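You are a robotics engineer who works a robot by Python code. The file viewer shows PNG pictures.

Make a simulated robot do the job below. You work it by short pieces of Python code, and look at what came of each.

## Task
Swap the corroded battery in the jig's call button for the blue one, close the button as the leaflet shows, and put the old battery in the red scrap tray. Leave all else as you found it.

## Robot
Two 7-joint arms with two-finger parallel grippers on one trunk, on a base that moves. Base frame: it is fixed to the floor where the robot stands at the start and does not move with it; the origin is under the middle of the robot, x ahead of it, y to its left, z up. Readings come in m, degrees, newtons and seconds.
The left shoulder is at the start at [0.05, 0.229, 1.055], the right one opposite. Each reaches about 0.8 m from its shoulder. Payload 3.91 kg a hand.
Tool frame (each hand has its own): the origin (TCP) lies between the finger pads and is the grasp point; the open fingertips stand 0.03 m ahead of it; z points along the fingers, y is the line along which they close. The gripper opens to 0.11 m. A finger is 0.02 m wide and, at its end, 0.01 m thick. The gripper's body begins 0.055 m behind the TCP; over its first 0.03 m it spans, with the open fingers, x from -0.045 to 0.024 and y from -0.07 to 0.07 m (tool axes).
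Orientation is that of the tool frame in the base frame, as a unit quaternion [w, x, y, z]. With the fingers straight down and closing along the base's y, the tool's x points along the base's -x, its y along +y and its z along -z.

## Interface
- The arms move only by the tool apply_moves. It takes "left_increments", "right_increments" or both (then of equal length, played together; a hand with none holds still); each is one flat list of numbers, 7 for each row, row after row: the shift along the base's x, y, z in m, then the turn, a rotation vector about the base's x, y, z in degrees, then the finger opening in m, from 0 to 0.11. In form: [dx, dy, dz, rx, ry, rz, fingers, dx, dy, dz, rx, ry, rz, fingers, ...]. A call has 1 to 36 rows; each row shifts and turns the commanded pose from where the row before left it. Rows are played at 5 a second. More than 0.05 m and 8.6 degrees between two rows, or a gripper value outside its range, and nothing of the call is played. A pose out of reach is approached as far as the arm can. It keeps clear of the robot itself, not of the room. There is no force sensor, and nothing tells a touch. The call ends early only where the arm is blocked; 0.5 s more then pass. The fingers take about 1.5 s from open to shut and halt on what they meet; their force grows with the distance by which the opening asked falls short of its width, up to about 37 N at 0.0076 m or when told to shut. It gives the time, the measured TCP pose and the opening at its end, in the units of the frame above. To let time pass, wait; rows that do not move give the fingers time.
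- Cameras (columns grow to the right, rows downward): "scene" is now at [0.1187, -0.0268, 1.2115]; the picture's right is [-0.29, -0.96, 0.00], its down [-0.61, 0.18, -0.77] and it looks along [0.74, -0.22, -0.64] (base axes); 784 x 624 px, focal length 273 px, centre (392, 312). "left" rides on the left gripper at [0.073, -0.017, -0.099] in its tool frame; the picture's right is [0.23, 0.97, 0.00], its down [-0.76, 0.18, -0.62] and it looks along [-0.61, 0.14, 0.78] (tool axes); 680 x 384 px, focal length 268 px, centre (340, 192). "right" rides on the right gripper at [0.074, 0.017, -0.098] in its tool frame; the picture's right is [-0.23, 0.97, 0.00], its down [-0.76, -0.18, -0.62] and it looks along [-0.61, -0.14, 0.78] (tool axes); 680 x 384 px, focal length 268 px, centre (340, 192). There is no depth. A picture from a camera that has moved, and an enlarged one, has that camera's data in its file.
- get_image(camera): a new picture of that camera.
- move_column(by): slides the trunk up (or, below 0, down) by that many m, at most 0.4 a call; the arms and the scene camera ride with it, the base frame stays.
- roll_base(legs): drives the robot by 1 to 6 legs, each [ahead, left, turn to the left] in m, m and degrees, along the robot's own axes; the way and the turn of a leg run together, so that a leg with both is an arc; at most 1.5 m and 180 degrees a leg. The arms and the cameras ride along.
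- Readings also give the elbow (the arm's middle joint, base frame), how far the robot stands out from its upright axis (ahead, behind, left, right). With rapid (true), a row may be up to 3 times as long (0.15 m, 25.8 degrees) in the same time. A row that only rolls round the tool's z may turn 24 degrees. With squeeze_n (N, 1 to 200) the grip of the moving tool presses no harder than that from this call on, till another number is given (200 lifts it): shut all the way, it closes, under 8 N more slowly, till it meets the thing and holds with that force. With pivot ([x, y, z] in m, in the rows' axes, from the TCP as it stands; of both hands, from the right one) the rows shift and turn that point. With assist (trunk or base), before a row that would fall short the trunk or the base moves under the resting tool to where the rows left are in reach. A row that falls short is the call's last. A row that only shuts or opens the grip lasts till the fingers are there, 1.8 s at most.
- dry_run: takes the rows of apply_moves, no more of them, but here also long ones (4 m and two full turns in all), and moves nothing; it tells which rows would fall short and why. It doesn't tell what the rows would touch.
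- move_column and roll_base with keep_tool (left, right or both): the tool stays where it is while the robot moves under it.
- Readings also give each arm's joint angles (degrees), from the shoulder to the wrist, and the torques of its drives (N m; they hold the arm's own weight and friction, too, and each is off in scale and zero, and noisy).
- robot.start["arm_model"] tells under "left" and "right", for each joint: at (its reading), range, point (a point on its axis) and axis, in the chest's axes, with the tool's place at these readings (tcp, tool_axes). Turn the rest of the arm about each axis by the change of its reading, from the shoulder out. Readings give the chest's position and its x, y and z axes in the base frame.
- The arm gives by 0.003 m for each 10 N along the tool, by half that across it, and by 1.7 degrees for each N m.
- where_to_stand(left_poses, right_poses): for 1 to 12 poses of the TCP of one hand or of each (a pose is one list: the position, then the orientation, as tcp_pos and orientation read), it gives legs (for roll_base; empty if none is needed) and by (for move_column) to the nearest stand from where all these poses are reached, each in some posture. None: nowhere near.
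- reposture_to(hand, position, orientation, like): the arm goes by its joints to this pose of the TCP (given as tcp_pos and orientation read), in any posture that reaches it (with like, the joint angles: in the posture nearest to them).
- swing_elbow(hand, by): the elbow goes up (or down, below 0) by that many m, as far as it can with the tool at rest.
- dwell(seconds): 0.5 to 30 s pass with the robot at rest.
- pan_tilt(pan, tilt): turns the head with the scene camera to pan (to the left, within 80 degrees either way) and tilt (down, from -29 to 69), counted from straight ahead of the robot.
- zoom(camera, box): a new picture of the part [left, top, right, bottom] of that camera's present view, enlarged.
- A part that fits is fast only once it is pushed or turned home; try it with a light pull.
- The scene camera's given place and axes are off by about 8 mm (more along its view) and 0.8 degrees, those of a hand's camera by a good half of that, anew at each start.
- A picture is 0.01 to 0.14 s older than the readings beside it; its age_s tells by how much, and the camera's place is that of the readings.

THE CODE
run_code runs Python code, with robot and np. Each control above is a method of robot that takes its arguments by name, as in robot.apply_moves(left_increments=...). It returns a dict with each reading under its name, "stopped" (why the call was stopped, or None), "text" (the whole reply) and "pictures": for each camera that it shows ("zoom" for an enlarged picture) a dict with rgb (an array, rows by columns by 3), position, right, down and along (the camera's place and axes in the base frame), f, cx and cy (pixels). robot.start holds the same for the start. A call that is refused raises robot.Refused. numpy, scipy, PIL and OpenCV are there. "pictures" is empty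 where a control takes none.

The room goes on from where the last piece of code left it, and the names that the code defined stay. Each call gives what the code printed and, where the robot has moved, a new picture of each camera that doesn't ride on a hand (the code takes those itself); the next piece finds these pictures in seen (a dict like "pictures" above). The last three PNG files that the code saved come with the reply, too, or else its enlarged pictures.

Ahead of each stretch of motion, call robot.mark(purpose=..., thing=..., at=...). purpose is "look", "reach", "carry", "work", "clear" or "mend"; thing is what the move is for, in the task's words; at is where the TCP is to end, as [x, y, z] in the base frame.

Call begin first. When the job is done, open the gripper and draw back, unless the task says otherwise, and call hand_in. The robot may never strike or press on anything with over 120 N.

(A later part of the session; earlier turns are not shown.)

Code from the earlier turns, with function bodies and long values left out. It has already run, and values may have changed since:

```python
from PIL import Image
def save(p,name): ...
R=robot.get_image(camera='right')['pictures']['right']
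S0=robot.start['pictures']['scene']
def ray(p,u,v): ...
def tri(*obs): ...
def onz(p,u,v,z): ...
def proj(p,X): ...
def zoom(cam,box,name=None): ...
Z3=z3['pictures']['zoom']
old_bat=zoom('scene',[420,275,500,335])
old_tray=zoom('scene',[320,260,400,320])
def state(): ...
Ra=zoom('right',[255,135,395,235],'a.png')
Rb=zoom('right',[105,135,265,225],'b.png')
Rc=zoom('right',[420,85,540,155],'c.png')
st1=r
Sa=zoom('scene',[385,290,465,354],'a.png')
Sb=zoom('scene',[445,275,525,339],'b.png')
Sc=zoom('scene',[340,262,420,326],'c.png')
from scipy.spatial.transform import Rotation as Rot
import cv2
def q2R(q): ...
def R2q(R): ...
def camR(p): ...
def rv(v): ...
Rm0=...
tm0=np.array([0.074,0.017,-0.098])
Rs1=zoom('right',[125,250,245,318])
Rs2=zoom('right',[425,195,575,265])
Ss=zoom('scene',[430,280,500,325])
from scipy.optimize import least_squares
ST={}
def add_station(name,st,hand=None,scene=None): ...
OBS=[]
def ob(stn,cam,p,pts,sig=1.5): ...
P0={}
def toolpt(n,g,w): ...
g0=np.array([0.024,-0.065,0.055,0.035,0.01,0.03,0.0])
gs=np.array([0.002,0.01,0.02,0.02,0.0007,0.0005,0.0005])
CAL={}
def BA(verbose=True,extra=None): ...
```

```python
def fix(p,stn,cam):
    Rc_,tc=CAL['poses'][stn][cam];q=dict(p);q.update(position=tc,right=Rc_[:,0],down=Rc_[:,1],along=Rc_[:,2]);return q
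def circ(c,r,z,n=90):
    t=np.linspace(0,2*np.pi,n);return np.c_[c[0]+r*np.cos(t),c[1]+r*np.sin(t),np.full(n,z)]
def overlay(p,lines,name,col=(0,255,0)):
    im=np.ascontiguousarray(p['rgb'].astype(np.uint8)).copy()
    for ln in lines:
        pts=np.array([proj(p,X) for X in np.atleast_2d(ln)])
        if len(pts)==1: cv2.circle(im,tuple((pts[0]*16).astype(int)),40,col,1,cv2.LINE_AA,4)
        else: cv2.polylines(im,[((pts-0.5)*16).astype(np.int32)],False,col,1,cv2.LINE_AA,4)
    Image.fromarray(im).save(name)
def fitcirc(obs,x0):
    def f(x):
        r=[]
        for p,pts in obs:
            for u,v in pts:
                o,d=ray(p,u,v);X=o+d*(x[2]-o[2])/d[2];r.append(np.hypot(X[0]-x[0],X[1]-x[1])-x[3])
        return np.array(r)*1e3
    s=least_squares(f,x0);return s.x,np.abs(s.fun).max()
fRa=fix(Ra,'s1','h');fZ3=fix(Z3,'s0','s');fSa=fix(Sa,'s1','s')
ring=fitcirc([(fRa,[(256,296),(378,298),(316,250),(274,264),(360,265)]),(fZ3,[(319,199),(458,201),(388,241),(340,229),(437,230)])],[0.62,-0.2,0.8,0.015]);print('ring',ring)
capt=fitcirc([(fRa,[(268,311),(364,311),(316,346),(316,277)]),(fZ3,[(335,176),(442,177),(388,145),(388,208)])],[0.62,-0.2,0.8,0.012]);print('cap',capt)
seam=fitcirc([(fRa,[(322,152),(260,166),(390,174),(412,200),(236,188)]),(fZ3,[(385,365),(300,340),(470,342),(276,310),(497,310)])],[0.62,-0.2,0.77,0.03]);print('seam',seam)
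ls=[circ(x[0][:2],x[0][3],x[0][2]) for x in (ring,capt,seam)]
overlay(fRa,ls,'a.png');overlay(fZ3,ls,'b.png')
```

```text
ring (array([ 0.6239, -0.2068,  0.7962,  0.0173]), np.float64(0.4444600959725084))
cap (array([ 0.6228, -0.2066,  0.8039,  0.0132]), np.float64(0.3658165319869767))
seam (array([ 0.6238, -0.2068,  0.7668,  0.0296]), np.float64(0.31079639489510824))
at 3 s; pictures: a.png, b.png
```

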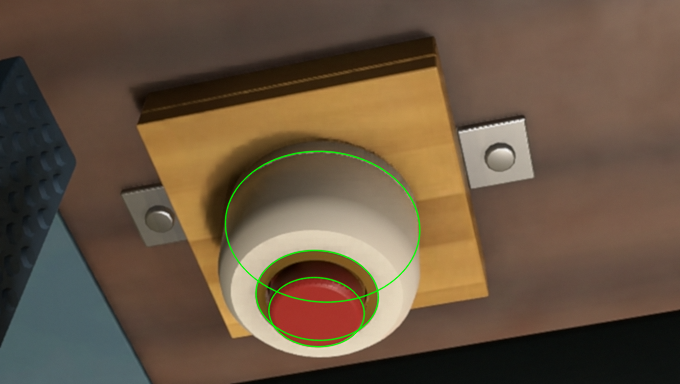

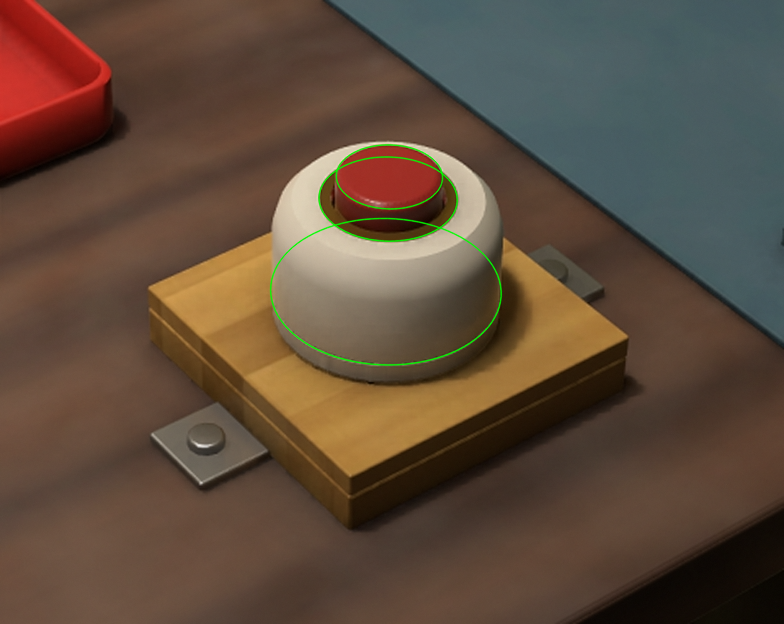

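```python
YB=18.0
def B2W(a,b,z):
    c,s=np.cos(np.radians(YB)),np.sin(np.radians(YB));return np.array([a*c-b*s,a*s+b*c,z])
def W2B(X):
    c,s=np.cos(np.radians(YB)),np.sin(np.radians(YB));return np.array([X[0]*c+X[1]*s,-X[0]*s+X[1]*c,X[2]])
Rdown=np.diag([-1.,1,-1])
def Ryaw(y): return Rot.from_euler('z',y,degrees=True).as_matrix()@Rdown
CMD=dict(p=CAL['poses']['s1']['t'][1].copy(),R=CAL['poses']['s1']['t'][0].copy(),w=0.11)
CMD['R']=Ryaw(18.7)
def plan(wps,v=0.03,wv=7.0,cmd=None):
    """wps: list of (pos,R or None,width or None[,v]); flowing rows through them"""
    c=dict(cmd or CMD);rows=[];p,Rr,w=c['p'].copy(),c['R'].copy(),c['w']
    for wp in wps:
        p1=np.array(wp[0],float) if wp[0] is not None else p;R1_=Rr if wp[1] is None else wp[1];w1=w if wp[2] is None else wp[2]
        vv=wp[3] if len(wp)>3 else v
        dr=np.degrees(Rot.from_matrix(R1_@Rr.T).as_rotvec());dp=p1-p
        n=int(max(1,np.ceil(np.linalg.norm(dp)/vv-1e-6),np.ceil(np.linalg.norm(dr)/wv-1e-6)))
        for i in range(n): rows.append(list(dp/n)+list(dr/n)+[w+(w1-w)*(i+1)/n])
        p,Rr,w=p1,R1_,w1
    return rows,dict(p=p,R=Rr,w=w)
LAST=None
def show(r):
    Rt=q2R(r['right_orientation']);e=np.degrees(Rot.from_matrix(Rt@CMD['R'].T).as_rotvec())
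    print('t',r['clock'],'stopped',r['stopped'],'tcp',r['right_tcp_pos'],'err mm',((np.array(r['right_tcp_pos'])-CMD['p'])*1e3).round(1),'rot err',e.round(2),'w',r['right_grip_width'])
    print('  q',r['right_joint angles'],'tau',r['right_joint torques'],'elbowB',W2B(r['right_elbow']).round(3),'chest',r['chest position'])
def go(wps,v=0.03,wv=7.0,**kw):
    global LAST
    rows,c=plan(wps,v,wv)
    assert len(rows)<=36,len(rows)
    r=robot.apply_moves(right_increments=[float(x) for row in rows for x in row],**kw)
    CMD.update(c);LAST=r;show(r)
    if r['stopped']: print(r['text'])
    return r
def dry(wps,**kw):
    rows,c=plan(wps,0.2,60)
    print(robot.dry_run(right_increments=[float(x) for row in rows for x in row])['text'])
C=np.array([0.6238,-0.2068])
Rw=Ryaw(YB-90)
dry([([*C,0.85],Rw,0.08),([*C,0.80],None,None),([*C,0.86],None,None),(B2W(0.60,-0.575,0.85),None,None),(B2W(0.60,-0.575,0.775),None,None),(B2W(0.62,-0.505,0.85),None,None),(B2W(0.49,-0.515,0.78),None,None),(B2W(0.70,-0.37,0.80),None,None)])
print(W2B(onz(fix(Sc,'s1','s'),342,305,0.758)))
robot.mark(purpose='reach',thing='cover of the call button',at=[*C,0.80])
r=go([([*C,0.853],Rw,0.084)])
```

```text
every row is in reach
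[ 0.6943 -0.3498  0.758 ]
t 5.8 stopped None tcp [0.6247, -0.208, 0.8513] err mm [ 0.9 -1.2 -1.7] rot err [ 0.13  0.19 -0.18] w 0.0843
  q [54.6, 58.9, -45.7, 99.7, -105.3, 105.2, -57.2] tau [10.64, 4.26, 7.1, 2.06, -0.02, 0.04, 0.1] elbowB [ 0.273 -0.531  0.97 ] chest [0.0801, -0.0237, 1.0584]
at 6 s; pictures: scene
```

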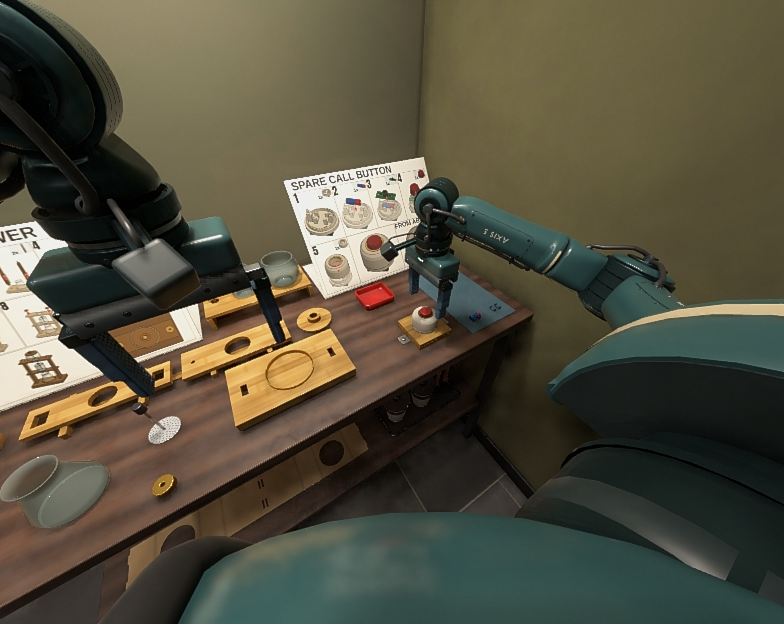

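```python
st2=LAST
H2=robot.get_image(camera='right')['pictures']['right'];save(H2,'a.png')
H2a=zoom('right',[220,50,460,186],'b.png')
S2a=zoom('scene',[385,280,475,352],'c.png')
add_station('s2',st2,H2,S2a)
print(ST['s2']['tcp'],np.array(H2['position'])-ST['s2']['R']@tm0)
```

```text
[ 0.6245 -0.2075  0.8524] [ 0.6242 -0.2071  0.8535]
at 6 s; pictures: a.png, b.png, c.png
```

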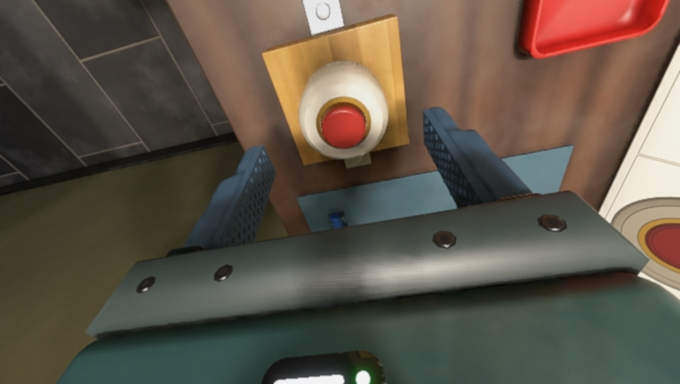

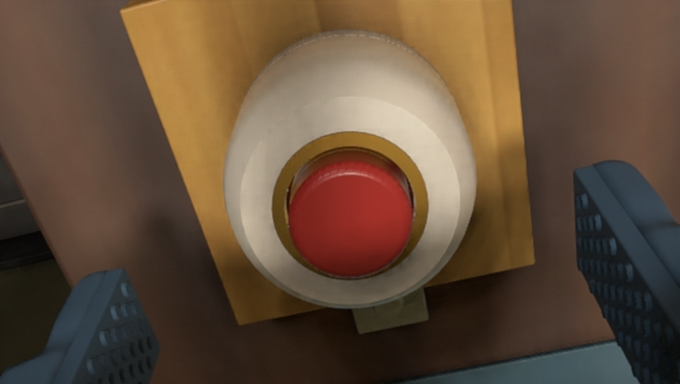

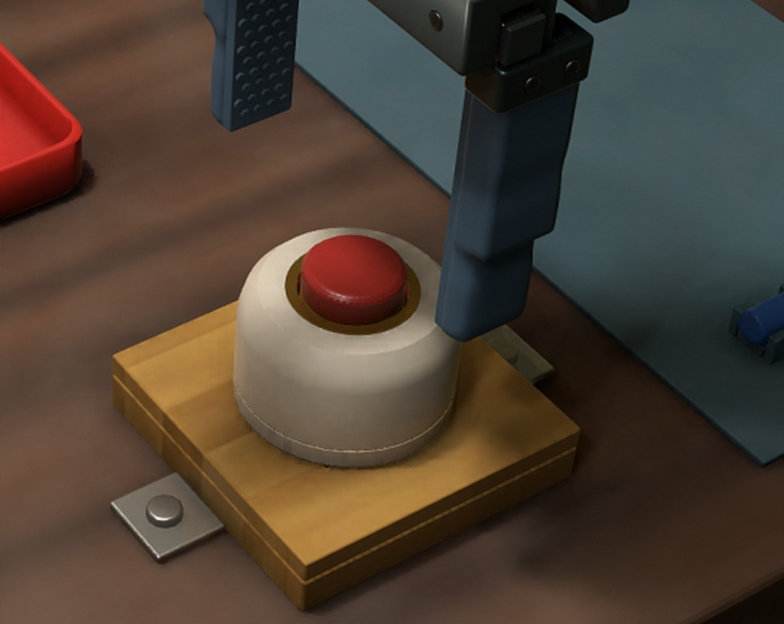

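```python
H2b=zoom('right',[250,0,420,96],'a.png')
H2c=zoom('right',[235,125,405,221],'b.png')
H2d=zoom('right',[400,95,590,202],'c.png')
```

```text
at 6 s; pictures: a.png, b.png, c.png
```

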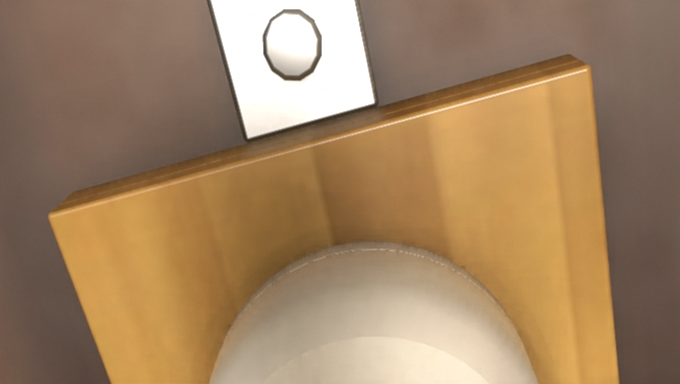

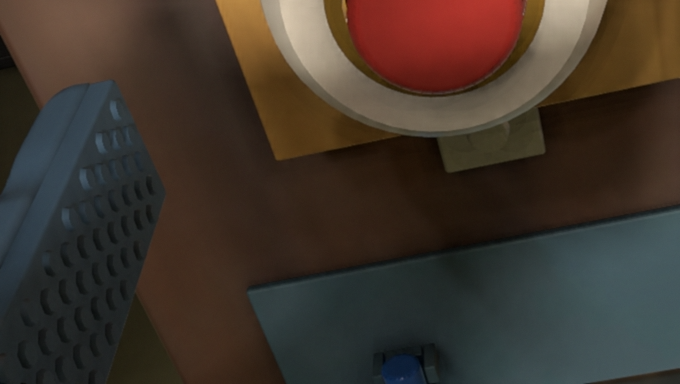

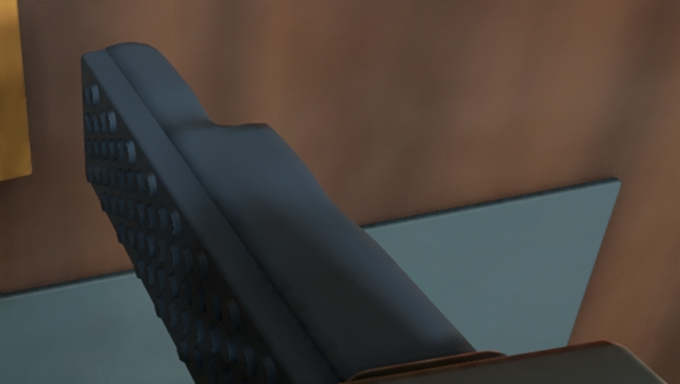

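```python
ob('s2','h',H2b,dict(jFL=(49,214),jBL=(591,66),sL=(293,45)))
ob('s2','h',H2c,dict(jFR=(277,160),tRf=(447,172),tRb=(546,152),mFL=(247,291)))
ob('s2','h',H2a,dict(jBR=(535,263)))
ob('s2','h',H2c,{'T_Rn':(115,79),'T_Rf':(166,193)},3)
ob('s2','h',H2d,{'T_Ln':(81,54),'T_Lf':(86,179)},3)
ob('s2','h',H2d,dict(mBL=(621,181)));ob('s1','s',Sc,dict(mBL=(685,162)));ob('s0','s',old_tray,dict(mBL=(694,188)))
ob('s2','s',S2a,dict(jFL=(305,567),jFR=(580,429),jBL=(112,356),sL=(164,509),tLf=(159,558),tLb=(110,504),tRf=(554,369),mFL=(765,462)))
ob('s2','s',S2a,{'T_Ln':(231,132),'T_Lf':(292,107),'T_s4':(436,19)},2.5)
BA()
fRa=fix(Ra,'s1','h');fZ3=fix(Z3,'s0','s');fH=fix(H2a,'s2','h');fS=fix(S2a,'s2','s');fHb=fix(H2b,'s2','h')
ring=fitcirc([(fRa,[(256,296),(378,298),(316,250),(274,264),(360,265)]),(fZ3,[(319,199),(458,201),(388,241),(340,229),(437,230)]),(fH,[(273,205),(428,203),(350,131),(295,152),(405,152)])],[0.62,-0.2,0.8,0.015]);print('ring',ring)
seam=fitcirc([(fRa,[(322,152),(260,166),(390,174),(412,200),(236,188)]),(fZ3,[(385,365),(300,340),(470,342)]),(fHb,[(372,249),(290,268),(460,271)]),(fS,[(345,451),(260,425),(430,427)])],[0.62,-0.2,0.77,0.03]);print('seam',seam)
ls=[circ(x[0][:2],x[0][3],x[0][2]) for x in (ring,seam)]
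overlay(fH,ls,'a.png');overlay(fS,ls,'b.png')
print(np.mean([CAL['P'][n] for n in ('jFL','jFR','jBL','jBR')],0),CAL['poses']['s2']['t'])
```

```text
cost 15.497477989317684
hand [-4.797  -3.5947 -3.158 ] [0.1009 0.1721 0.114 ] sd [0.6119 0.2182 1.0574] [0.146  0.0975 0.0806]
scene [-4.5553  1.766   4.073 ] [0.1388 0.0805 0.6508] sd [1.3796 1.5245 3.0702]
g [ 0.023  -0.0638  0.0458  0.0252  0.0097  0.03    0.0007]
jBL [ 0.6531 -0.1513  0.7578] [0.756  0.6776 1.0872]
jBR [ 0.6811 -0.2362  0.7578] [0.9308 0.7472 1.0906]
jFL [ 0.568  -0.1789  0.7578] [0.5725 0.5902 1.0726]
jFR [ 0.5958 -0.2638  0.7579] [0.6125 0.6879 1.0781]
mBL [ 0.8342 -0.2352  0.74  ] [3.6995 1.4239 3.0823]
mFL [ 0.5863 -0.3152  0.7417] [0.6729 0.8871 1.2311]
mFR [ 0.6326 -0.4569  0.7417] [1.0289 1.6058 1.2473]
sL [ 0.6067 -0.1534  0.7447] [0.6354 0.6537 1.1535]
sR [ 0.6422 -0.262   0.7447] [0.9718 0.7825 1.1699]
tLb [ 0.6145 -0.1408  0.7416] [0.7753 0.6949 1.2189]
tLf [ 0.5928 -0.1481  0.7416] [0.6963 0.6677 1.2067]
tRb [ 0.6564 -0.2674  0.7415] [0.82   0.7616 1.2127]
tRf [ 0.634  -0.2744  0.7416] [0.7401 0.7612 1.2069]
ring (array([ 0.6244, -0.2074,  0.7955,  0.0174]), np.float64(0.4609584178405963))
seam (array([ 0.6247, -0.2074,  0.7653,  0.0298]), np.float64(1.04837367787039))
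[ 0.6245 -0.2076  0.7578] (array([[-0.3051,  0.9523, -0.0032],
       [ 0.9523,  0.3051,  0.0025],
       [ 0.0033, -0.0023, -1.    ]]), array([ 0.6242, -0.207 ,  0.8526]))
at 6 s; pictures: a.png, b.png
```

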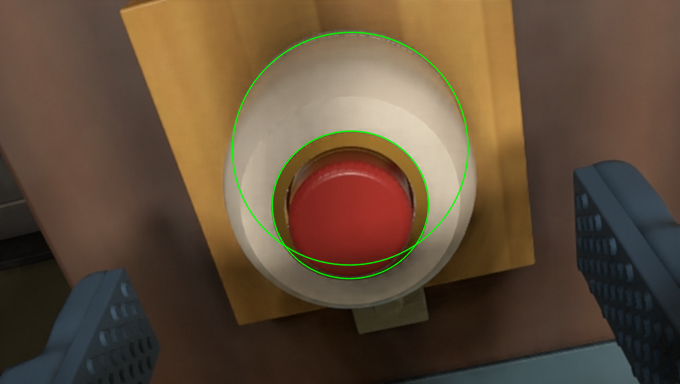

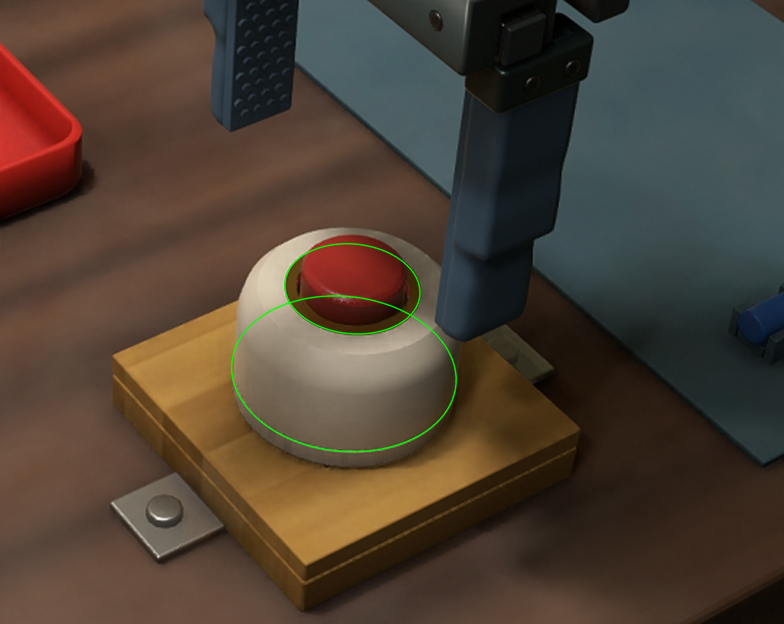

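```python
C=np.array([0.6243,-0.2074])
robot.mark(purpose='reach',thing='cover of the call button',at=[*C,0.7985])
r=go([([*C,0.812],None,0.074,0.021),([*C,0.7985],None,0.07,0.007),(None,None,0.0)],squeeze_n=25)
H3=zoom('right',[220,70,460,206],'a.png');tau0=r['right_joint torques']
robot.mark(purpose='work',thing='cover of the call button',at=[*C,0.8065])
r=go([([*C,0.8065],None,None,0.002)])
H3b=zoom('right',[220,70,460,206],'b.png')
S3=zoom('scene',[385,280,475,352],'c.png')
```

```text
t 7.9 stopped None tcp [0.6251, -0.2086, 0.7987] err mm [ 0.8 -1.2  0.2] rot err [ 0.16  0.03 -0.18] w 0.0582
  q [49.0, 58.9, -48.0, 98.4, -108.8, 97.8, -58.4] tau [10.13, 4.4, 7.12, 1.96, 0.1, 0.13, 0.05] elbowB [ 0.266 -0.531  0.953] chest [0.0801, -0.0237, 1.0584]
t 9.1 stopped None tcp [0.624, -0.2088, 0.8073] err mm [-0.3 -1.4  0.8] rot err [ 0.16  0.03 -0.18] w 0.0582
  q [49.8, 59.0, -47.7, 98.7, -108.3, 98.9, -58.2] tau [10.78, 5.17, 7.63, 2.27, 0.09, 0.1, 0.08] elbowB [ 0.268 -0.532  0.958] chest [0.0801, -0.0237, 1.0584]
at 9 s; pictures: scene, a.png, b.png, c.png
```

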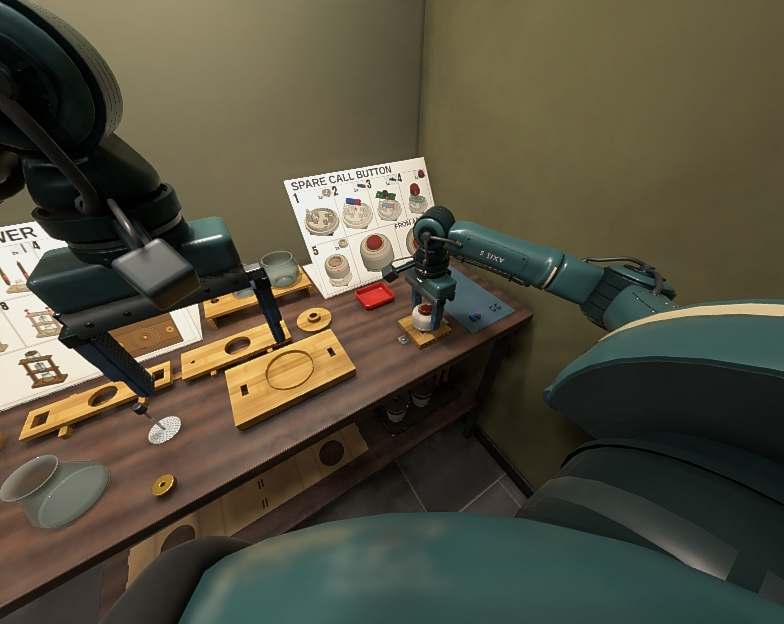

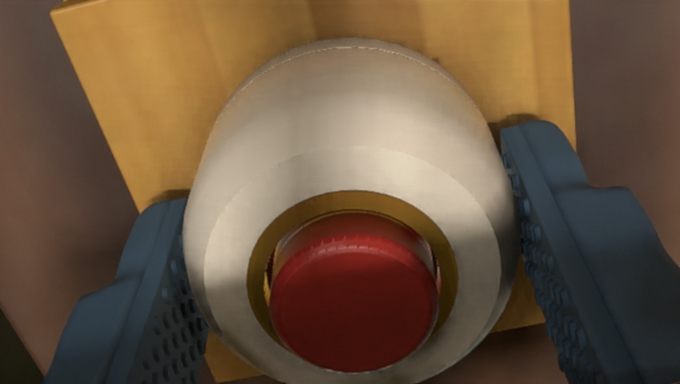

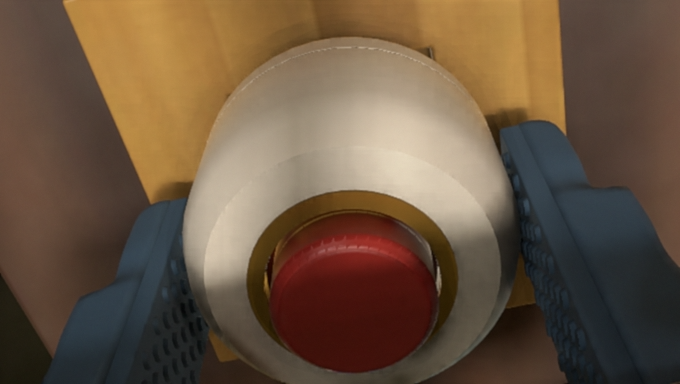

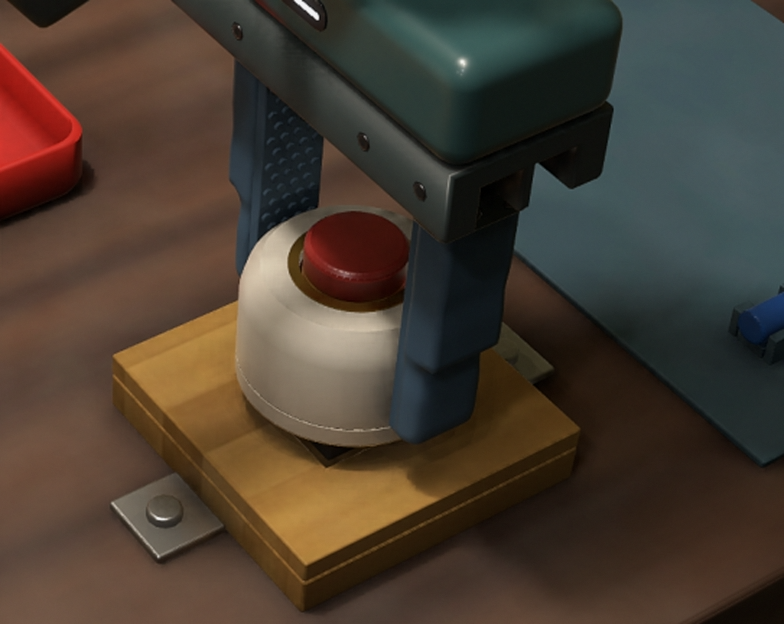

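```python
robot.mark(purpose='work',thing='cover of the call button',at=[*C,0.7983])
r=go([([*C,0.7983],None,None,0.003)])
H4=zoom('right',[220,70,460,206],'a.png')
S4=zoom('scene',[395,300,455,348],'b.png')
print(np.abs(H4['rgb'].astype(float)-H3['rgb']).mean(),np.abs(H3b['rgb'].astype(float)-H3['rgb']).mean())
```

```text
t 10.0 stopped None tcp [0.6237, -0.2077, 0.7972] err mm [-0.6 -0.3 -1.1] rot err [ 0.07  0.09 -0.18] w 0.0582
  q [49.0, 58.8, -48.1, 98.3, -108.8, 97.8, -58.4] tau [10.23, 4.51, 7.41, 2.12, 0.04, 0.03, 0.06] elbowB [ 0.267 -0.532  0.951] chest [0.0801, -0.0237, 1.0584]
5.0880757250816995 4.378995608660131
at 10 s; pictures: scene, a.png, b.png
```

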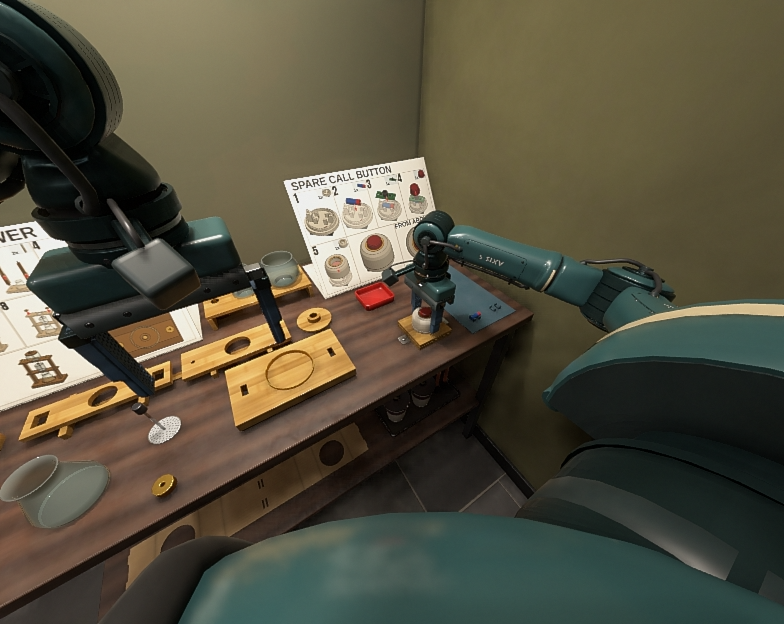

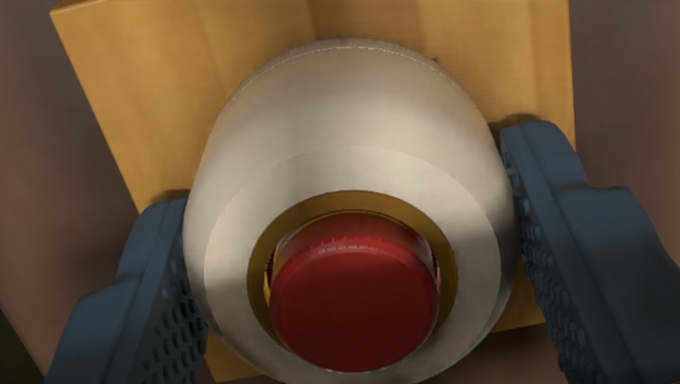

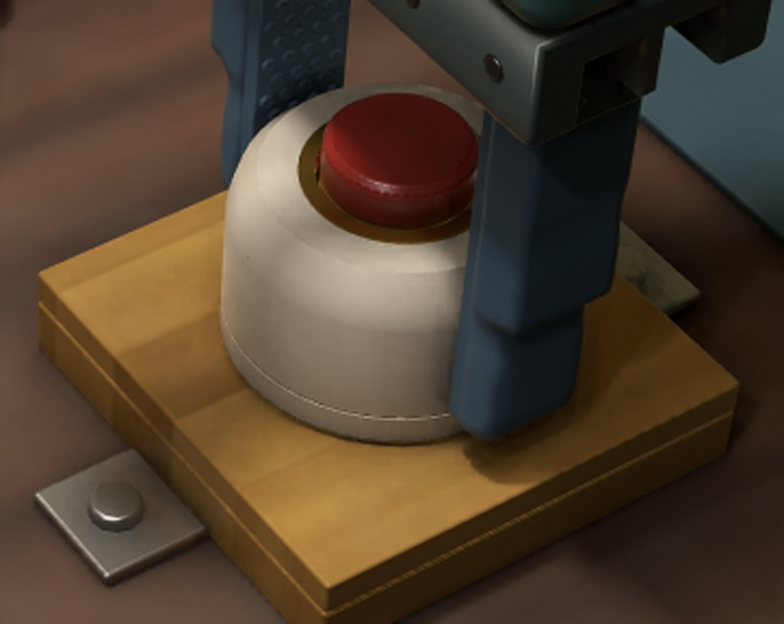

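```python
def fixnow(p,cam):
    q=dict(p);Rc_=camR(p)
    if cam=='s':
        t=np.array(p['position'])+Rc_@CAL['s'][:3];Rn=Rc_@rv(CAL['s'][3:])
    else:
        Rt=Rc_@Rm0.T;t=np.array(p['position'])+Rt@CAL['h'][:3];Rn=Rc_@rv(CAL['h'][3:])
    q.update(position=t,right=Rn[:,0],down=Rn[:,1],along=Rn[:,2]);return q
def refine(p,pts,rot=False):
    """shift the (fixed) camera so known world points match"""
    q=dict(p);R0=camR(p);t0=np.array(p['position'])
    def mk(x):
        Rn=rv(x[3:])@R0;q=dict(p);q.update(position=t0+x[:3],right=Rn[:,0],down=Rn[:,1],along=Rn[:,2]);return q
    def f(x):
        q=mk(x);r=[]
        for n,uv in pts.items(): r+=list((proj(q,CAL['P'][n])-np.array(uv))/1.5)
        return np.r_[r,x[:3]/0.001,x[3:]/np.radians(0.15)]
    s=least_squares(f,np.zeros(6),x_scale=1e-3);print('refine mm',(s.x[:3]*1e3).round(2),np.degrees(s.x[3:]).round(2),'res px',np.abs(s.fun[:-6]).max().round(1)*1.5)
    return mk(s.x)
fS4=refine(fixnow(S4,'s'),dict(jFL=(328,589),jFR=(740,385),jBL=(38,273),sL=(115,503),tLf=(108,579),tLb=(34,496),tRf=(700,294)))
def fingers(t,Rt,w):
    out=[]
    for s in (1,-1):
        out.append([t+Rt@np.array(v) for v in [(0.01,s*w/2,0),(0.01,s*w/2,0.03),(-0.01,s*w/2,0.03),(-0.01,s*w/2,0)]])
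    return out
ls=fingers(CMD['p'],CMD['R'],0.0596)+[circ(C,0.03,0.7653),circ(C,0.03,0.7578),circ(C,0.0174,0.7955)]
overlay(fS4,ls,'a.png')
S4z=zoom('scene',[420,320,444,339],'b.png')
H4z=zoom('right',[260,80,350,150],'c.png')
```

```text
refine mm [ 0.4  -0.05 -0.33] [-0.    0.01 -0.  ] res px 0.8999999999999999
at 10 s; pictures: a.png, b.png, c.png
```

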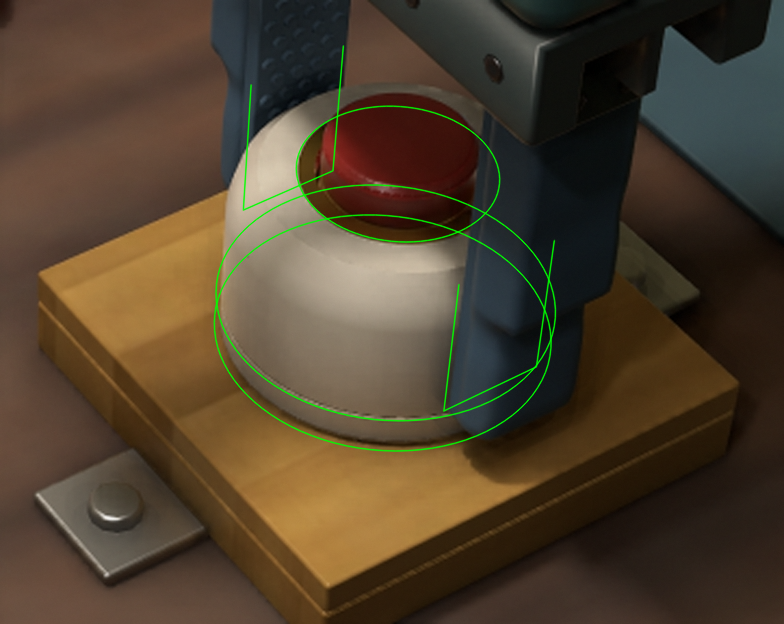

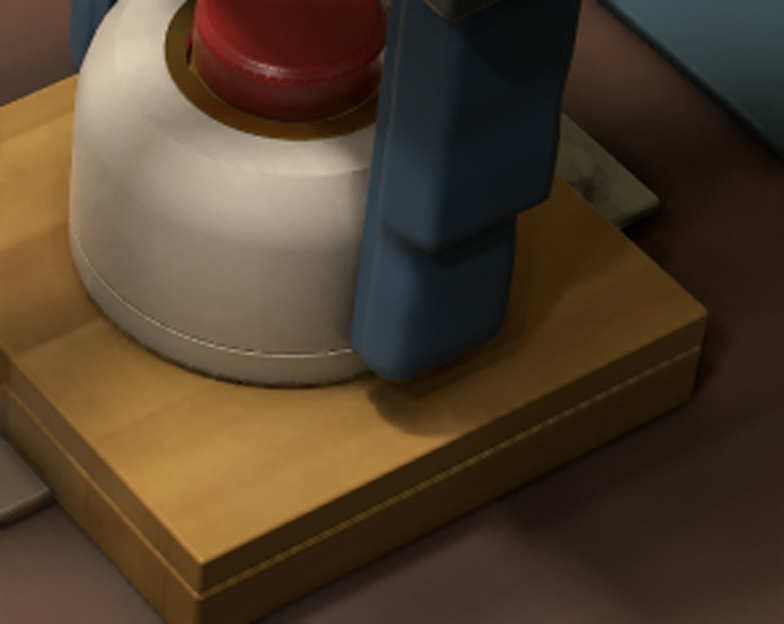

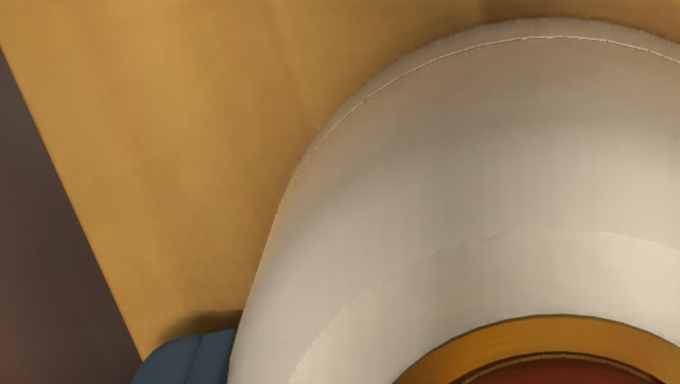

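```python
a=zoom('scene',[318,245,362,290],'a.png')
b=zoom('scene',[0,215,210,400],'b.png')
c=zoom('scene',[300,198,345,240],'c.png')
```

```text
at 10 s; pictures: a.png, b.png, c.png
```

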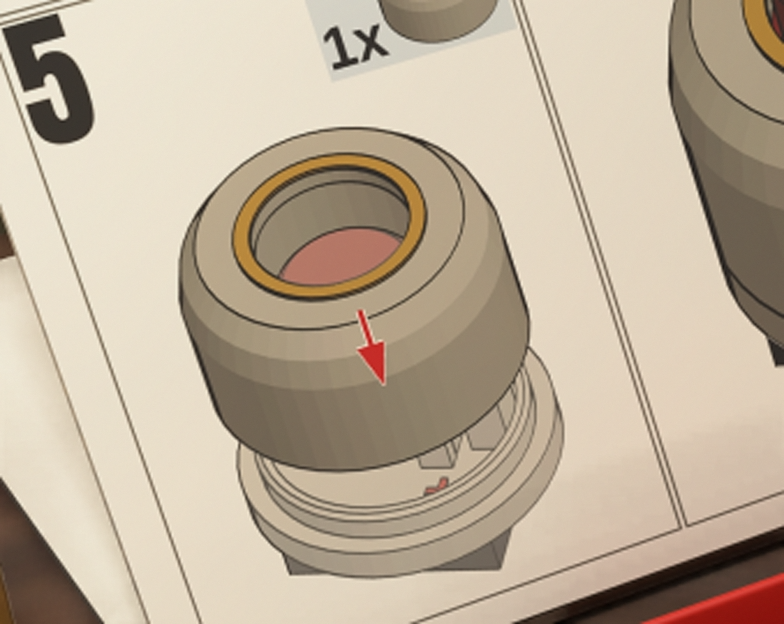

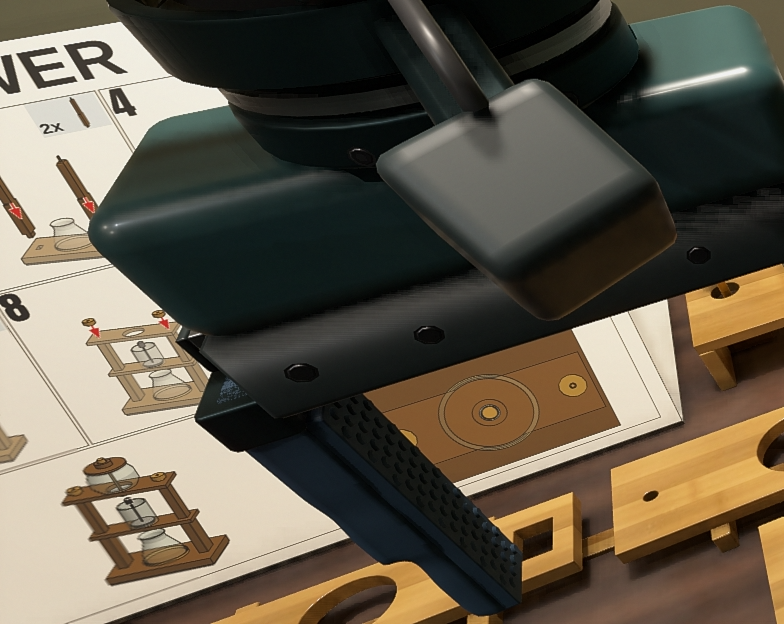

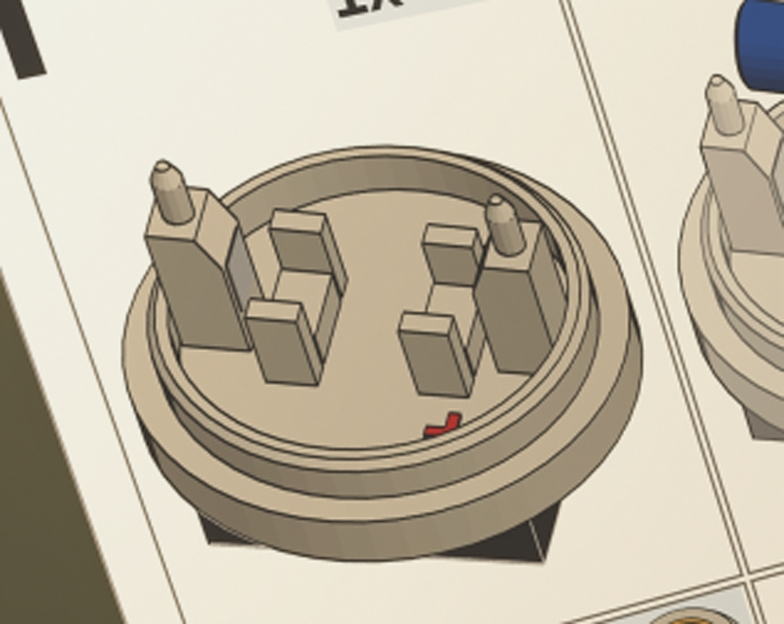

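```python
robot.mark(purpose='work',thing='cover of the call button',at=[*C,0.7983])
r=go([(None,Ryaw(YB-90+15),None)],wv=3.0)
H5=zoom('right',[220,70,460,206],'a.png')
S5=zoom('scene',[395,300,455,348],'b.png')
```

```text
t 11.3 stopped None tcp [0.6241, -0.2075, 0.7972] err mm [-0.2 -0.1 -1.1] rot err [0.05 0.1  0.03] w 0.0582
  q [50.0, 59.2, -49.4, 98.3, -108.3, 97.3, -73.3] tau [10.44, 5.2, 6.93, 1.99, 0.1, 0.0, -0.16] elbowB [ 0.265 -0.533  0.958] chest [0.08, -0.0237, 1.0584]
at 11 s; pictures: scene, a.png, b.png
```

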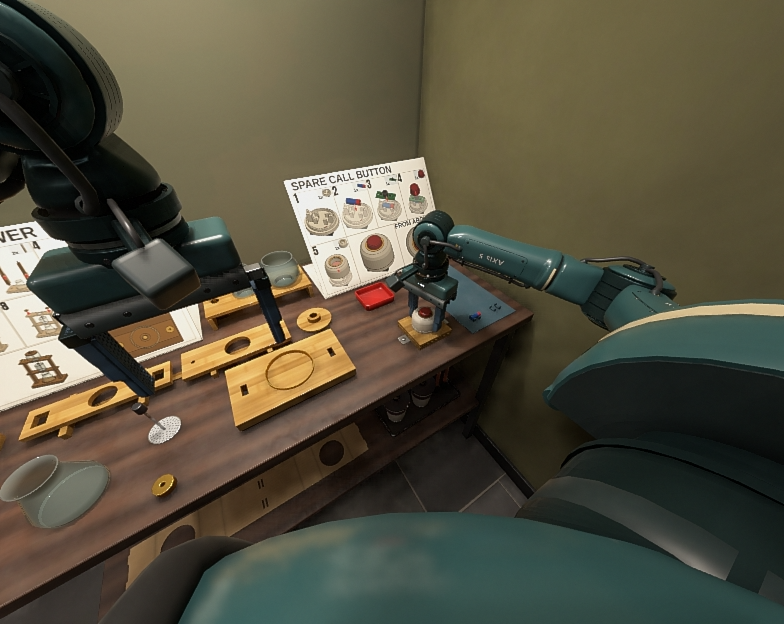

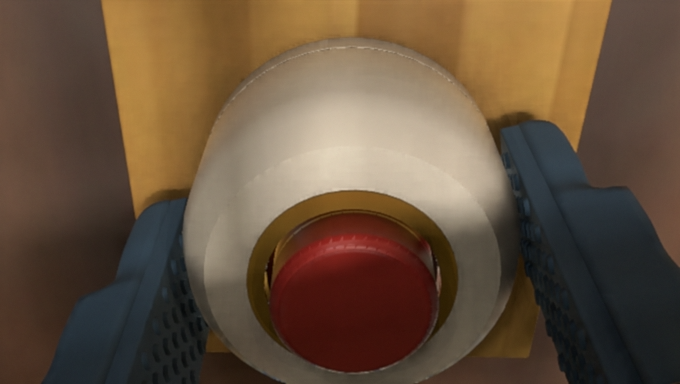

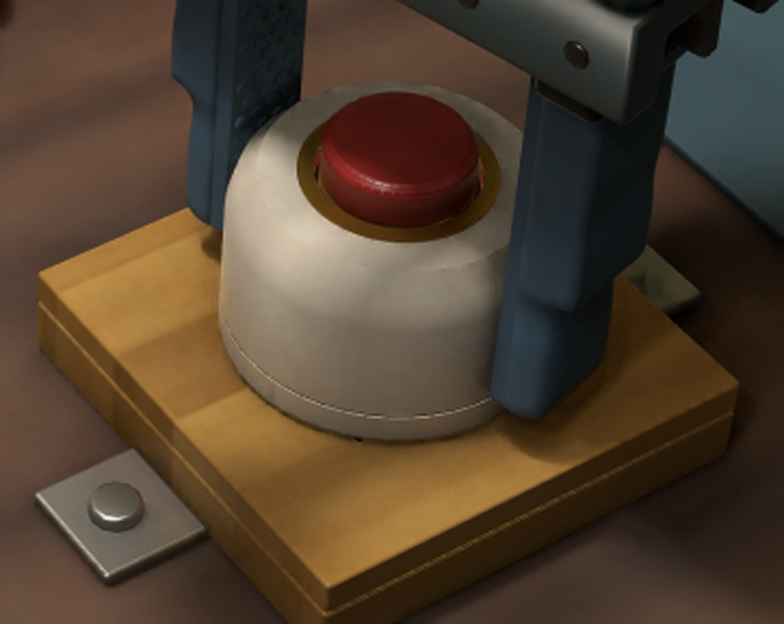

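```python
turn=15
for k in range(3):
    turn+=25
    r=go([([*C,CMD['p'][2]+0.0003],Ryaw(YB-90+turn),None)],wv=5.0)
    if abs(r['right_joint torques'][6])>0.35: break
print(turn)
H6=zoom('right',[220,70,460,206],'a.png')
S6=zoom('scene',[395,300,455,348],'b.png')
```

```text
t 12.6 stopped None tcp [0.6242, -0.2077, 0.7975] err mm [-0.1 -0.3 -1.1] rot err [0.36 0.02 0.53] w 0.0582
  q [51.2, 60.0, -51.3, 98.4, -107.3, 96.0, -98.5] tau [9.13, 6.11, 7.09, 1.68, 0.01, 0.4, -0.01] elbowB [ 0.265 -0.534  0.963] chest [0.0802, -0.0235, 1.0584]
t 13.9 stopped None tcp [0.6242, -0.2072, 0.7976] err mm [-0.1  0.2 -1.3] rot err [0.   0.   0.23] w 0.0582
  q [52.8, 60.2, -53.4, 98.4, -107.0, 95.6, -122.9] tau [10.14, 4.73, 6.82, 1.53, -0.04, 0.28, 0.01] elbowB [ 0.266 -0.536  0.965] chest [0.0801, -0.0237, 1.0584]
t 15.2 stopped None tcp [0.6255, -0.2076, 0.7991] err mm [ 1.2 -0.2 -0.1] rot err [ 0.36 -0.06  0.3 ] w 0.0582
  q [53.8, 61.0, -54.9, 98.6, -106.0, 94.4, -147.8] tau [10.38, 5.5, 7.01, 1.15, -0.28, 0.55, -0.02] elbowB [ 0.267 -0.537  0.969] chest [0.0802, -0.0236, 1.0584]
90
at 15 s; pictures: scene, a.png, b.png
```

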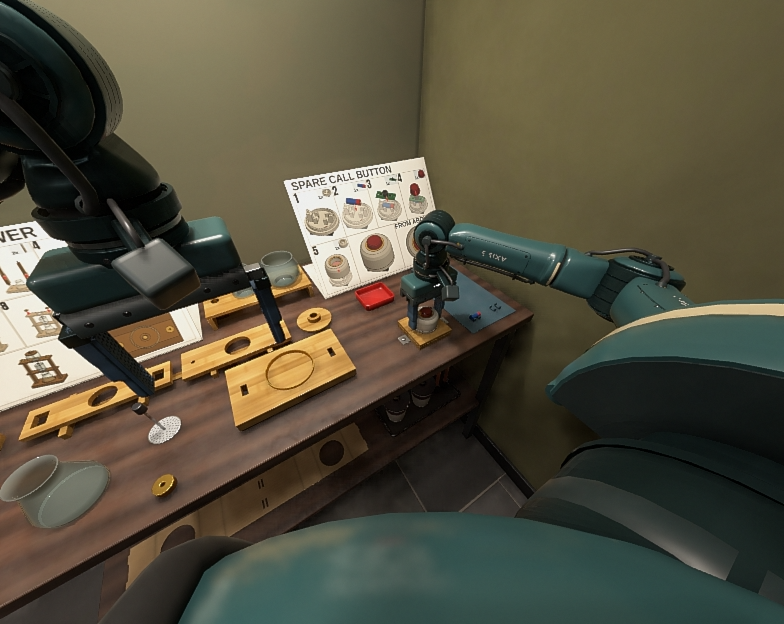

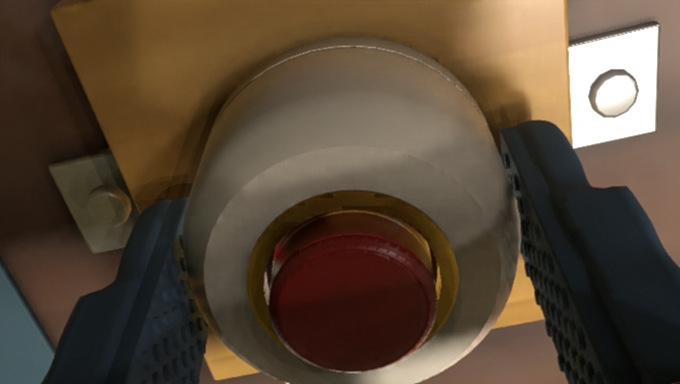

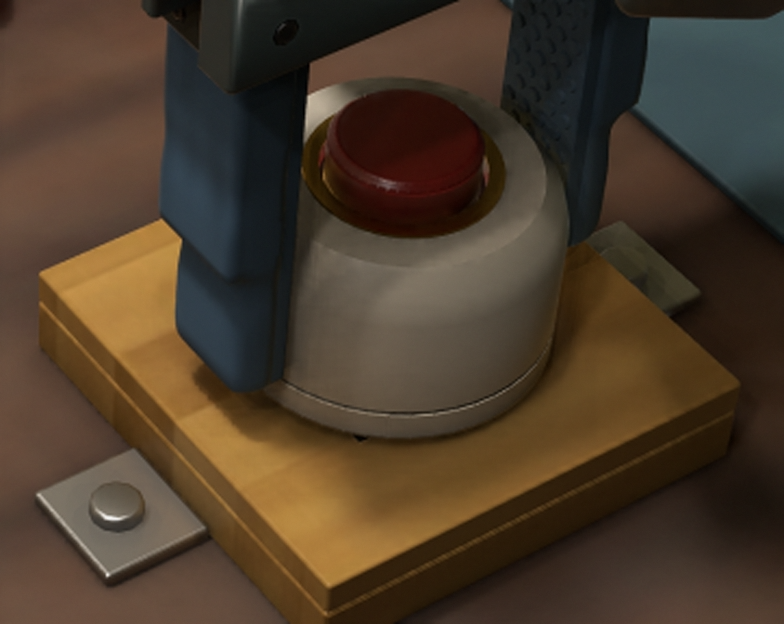

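```python
r=go([([*C,CMD['p'][2]+0.003],None,None,0.0015)])
H7=zoom('right',[220,70,460,206],'a.png')
S7=zoom('scene',[395,300,455,348],'b.png')
```

```text
t 16.1 stopped None tcp [0.6255, -0.2081, 0.8021] err mm [ 1.2 -0.7 -0.1] rot err [0.11 0.02 0.19] w 0.0582
  q [54.2, 61.0, -54.8, 98.6, -105.8, 95.1, -147.7] tau [10.64, 4.6, 7.73, 1.26, -0.25, 0.27, 0.14] elbowB [ 0.267 -0.537  0.97 ] chest [0.0802, -0.0236, 1.0584]
at 16 s; pictures: scene, a.png, b.png
```

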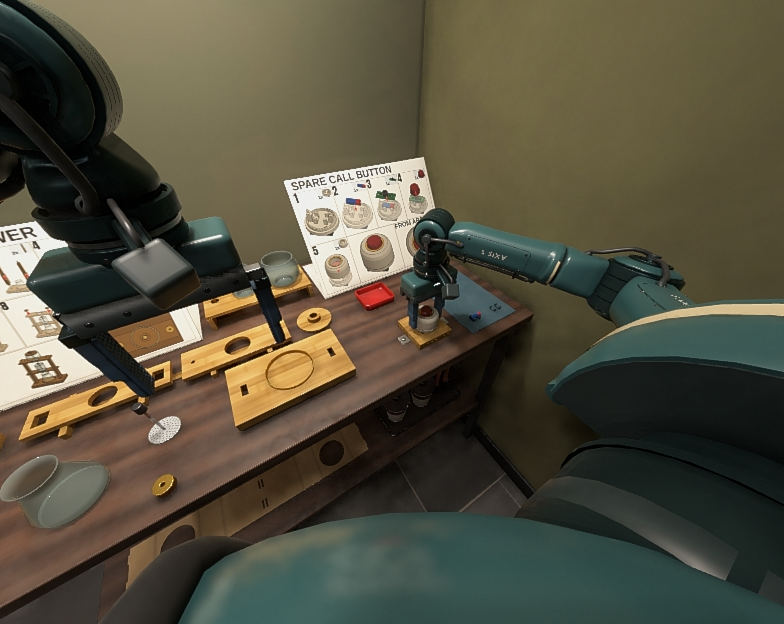

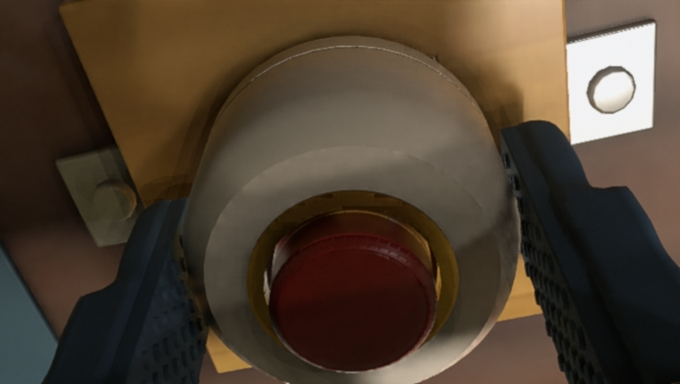

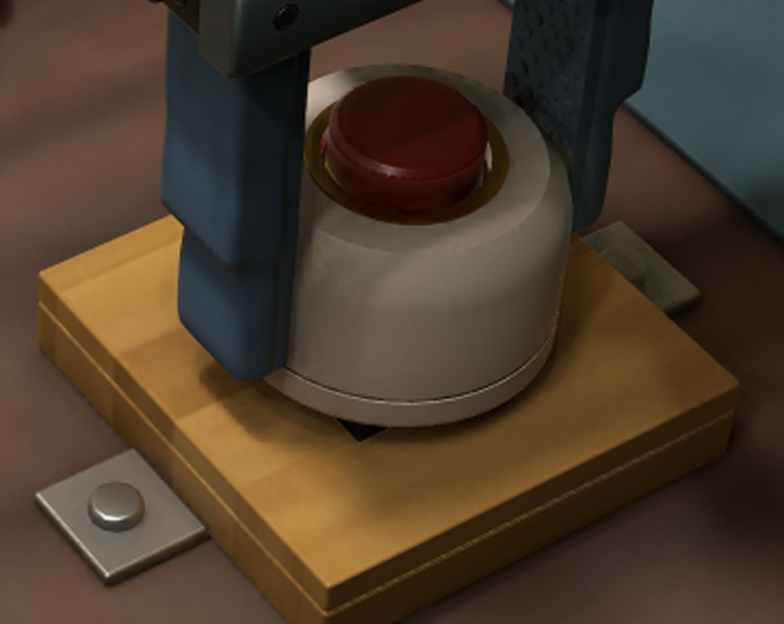

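```python
def toolcam(p):
    """hand picture with calibrated pose in the TOOL frame"""
    Rn=Rm0@rv(CAL['h'][3:]);q=dict(p);q.update(position=tm0+CAL['h'][:3],right=Rn[:,0],down=Rn[:,1],along=Rn[:,2]);return q
def fitc_fixed(p,pts,z=None,r=None,x0=(0,0,0,0.0174)):
    def full(x):
        x=list(x);
        if z is not None: x[2]=z
        if r is not None: x[3]=r
        return x
    def f(x):
        x=full(x);rr=[]
        for u,v in pts:
            o,d=ray(p,u,v);X=o+d*(x[2]-o[2])/d[2];rr.append(np.hypot(X[0]-x[0],X[1]-x[1])-x[3])
        return np.array(rr)*1e3
    s=least_squares(f,x0);return np.array(full(s.x)).round(5),np.abs(s.fun).max().round(2)
pts=[(247,280),(457,277),(352,190),(275,220),(430,218),(262,328),(442,327)]
print(fitc_fixed(toolcam(H4),pts,z=0.003), fitc_fixed(toolcam(H4),pts,r=0.0174))
c_=fitc_fixed(toolcam(H4),pts,z=0.003)[0]
overlay(toolcam(H4),[circ(c_[:2],c_[3],c_[2]),circ(c_[:2],0.029,0.0343)]+fingers(np.zeros(3),np.eye(3),0.0582),'a.png')
```

```text
(array([ 0.0001, -0.0001,  0.003 ,  0.0175]), np.float64(0.23)) (array([ 0.0007, -0.    ,  0.0021,  0.0174]), np.float64(0.23))
at 16 s; pictures: a.png
```

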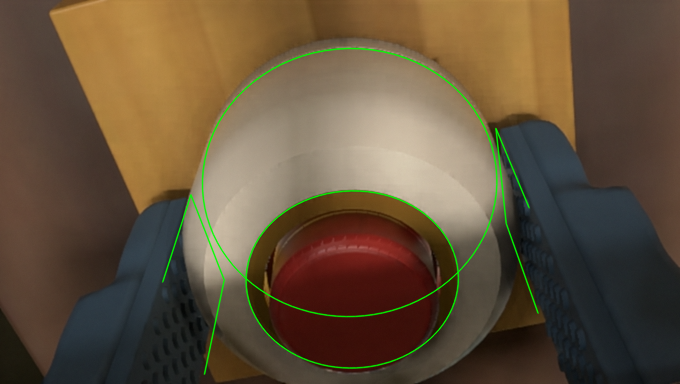

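```python
yaw=YB  # present yaw
def spin(dyaw,step=20.0,dz=0.0,w=None,**kw):
    global yaw,LAST
    n=int(np.ceil(abs(dyaw)/step));w=CMD['w'] if w is None else w
    rows=[[0,0,dz/n,0,0,dyaw/n,w] for i in range(n)]
    r=robot.apply_moves(right_increments=[float(x) for row in rows for x in row],**kw)
    yaw+=dyaw;CMD['R']=Ryaw(yaw);CMD['p']=CMD['p']+[0,0,dz];CMD['w']=w;LAST=r;show(r)
    if r['stopped']: print(r['text'])
    return r
robot.mark(purpose='work',thing='cover of the call button',at=[*C,0.799])
r=go([([*C,0.799],None,None,0.002),(None,None,0.072)])
print(robot.dry_run(right_increments=[0,0,0,0,0,-90,0.072]*3)['text'])
r=spin(-270,step=22.5)
S8=zoom('scene',[395,300,455,348],'b.png')
H8=zoom('right',[220,70,460,206],'a.png')
```

```text
t 17.0 stopped None tcp [0.6256, -0.2082, 0.7997] err mm [ 1.3 -0.8  0.7] rot err [0.   0.   0.19] w 0.0721
  q [54.0, 60.8, -55.1, 98.5, -106.2, 94.8, -147.6] tau [10.09, 4.12, 7.47, 1.95, 0.06, 0.05, 0.09] elbowB [ 0.269 -0.54   0.967] chest [0.0801, -0.0237, 1.0584]
every row is in reach
t 19.9 stopped None tcp [0.6251, -0.208, 0.8] err mm [ 0.8 -0.6  1. ] rot err [ 0.07  0.09 -0.02] w 0.0721
  q [43.2, 55.4, -38.5, 98.7, -113.3, 102.8, 119.8] tau [9.6, 5.38, 7.3, 2.57, -0.06, 0.05, 0.13] elbowB [ 0.263 -0.522  0.93 ] chest [0.0811, -0.024, 1.0553]
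at 20 s; pictures: scene, b.png, a.png
```

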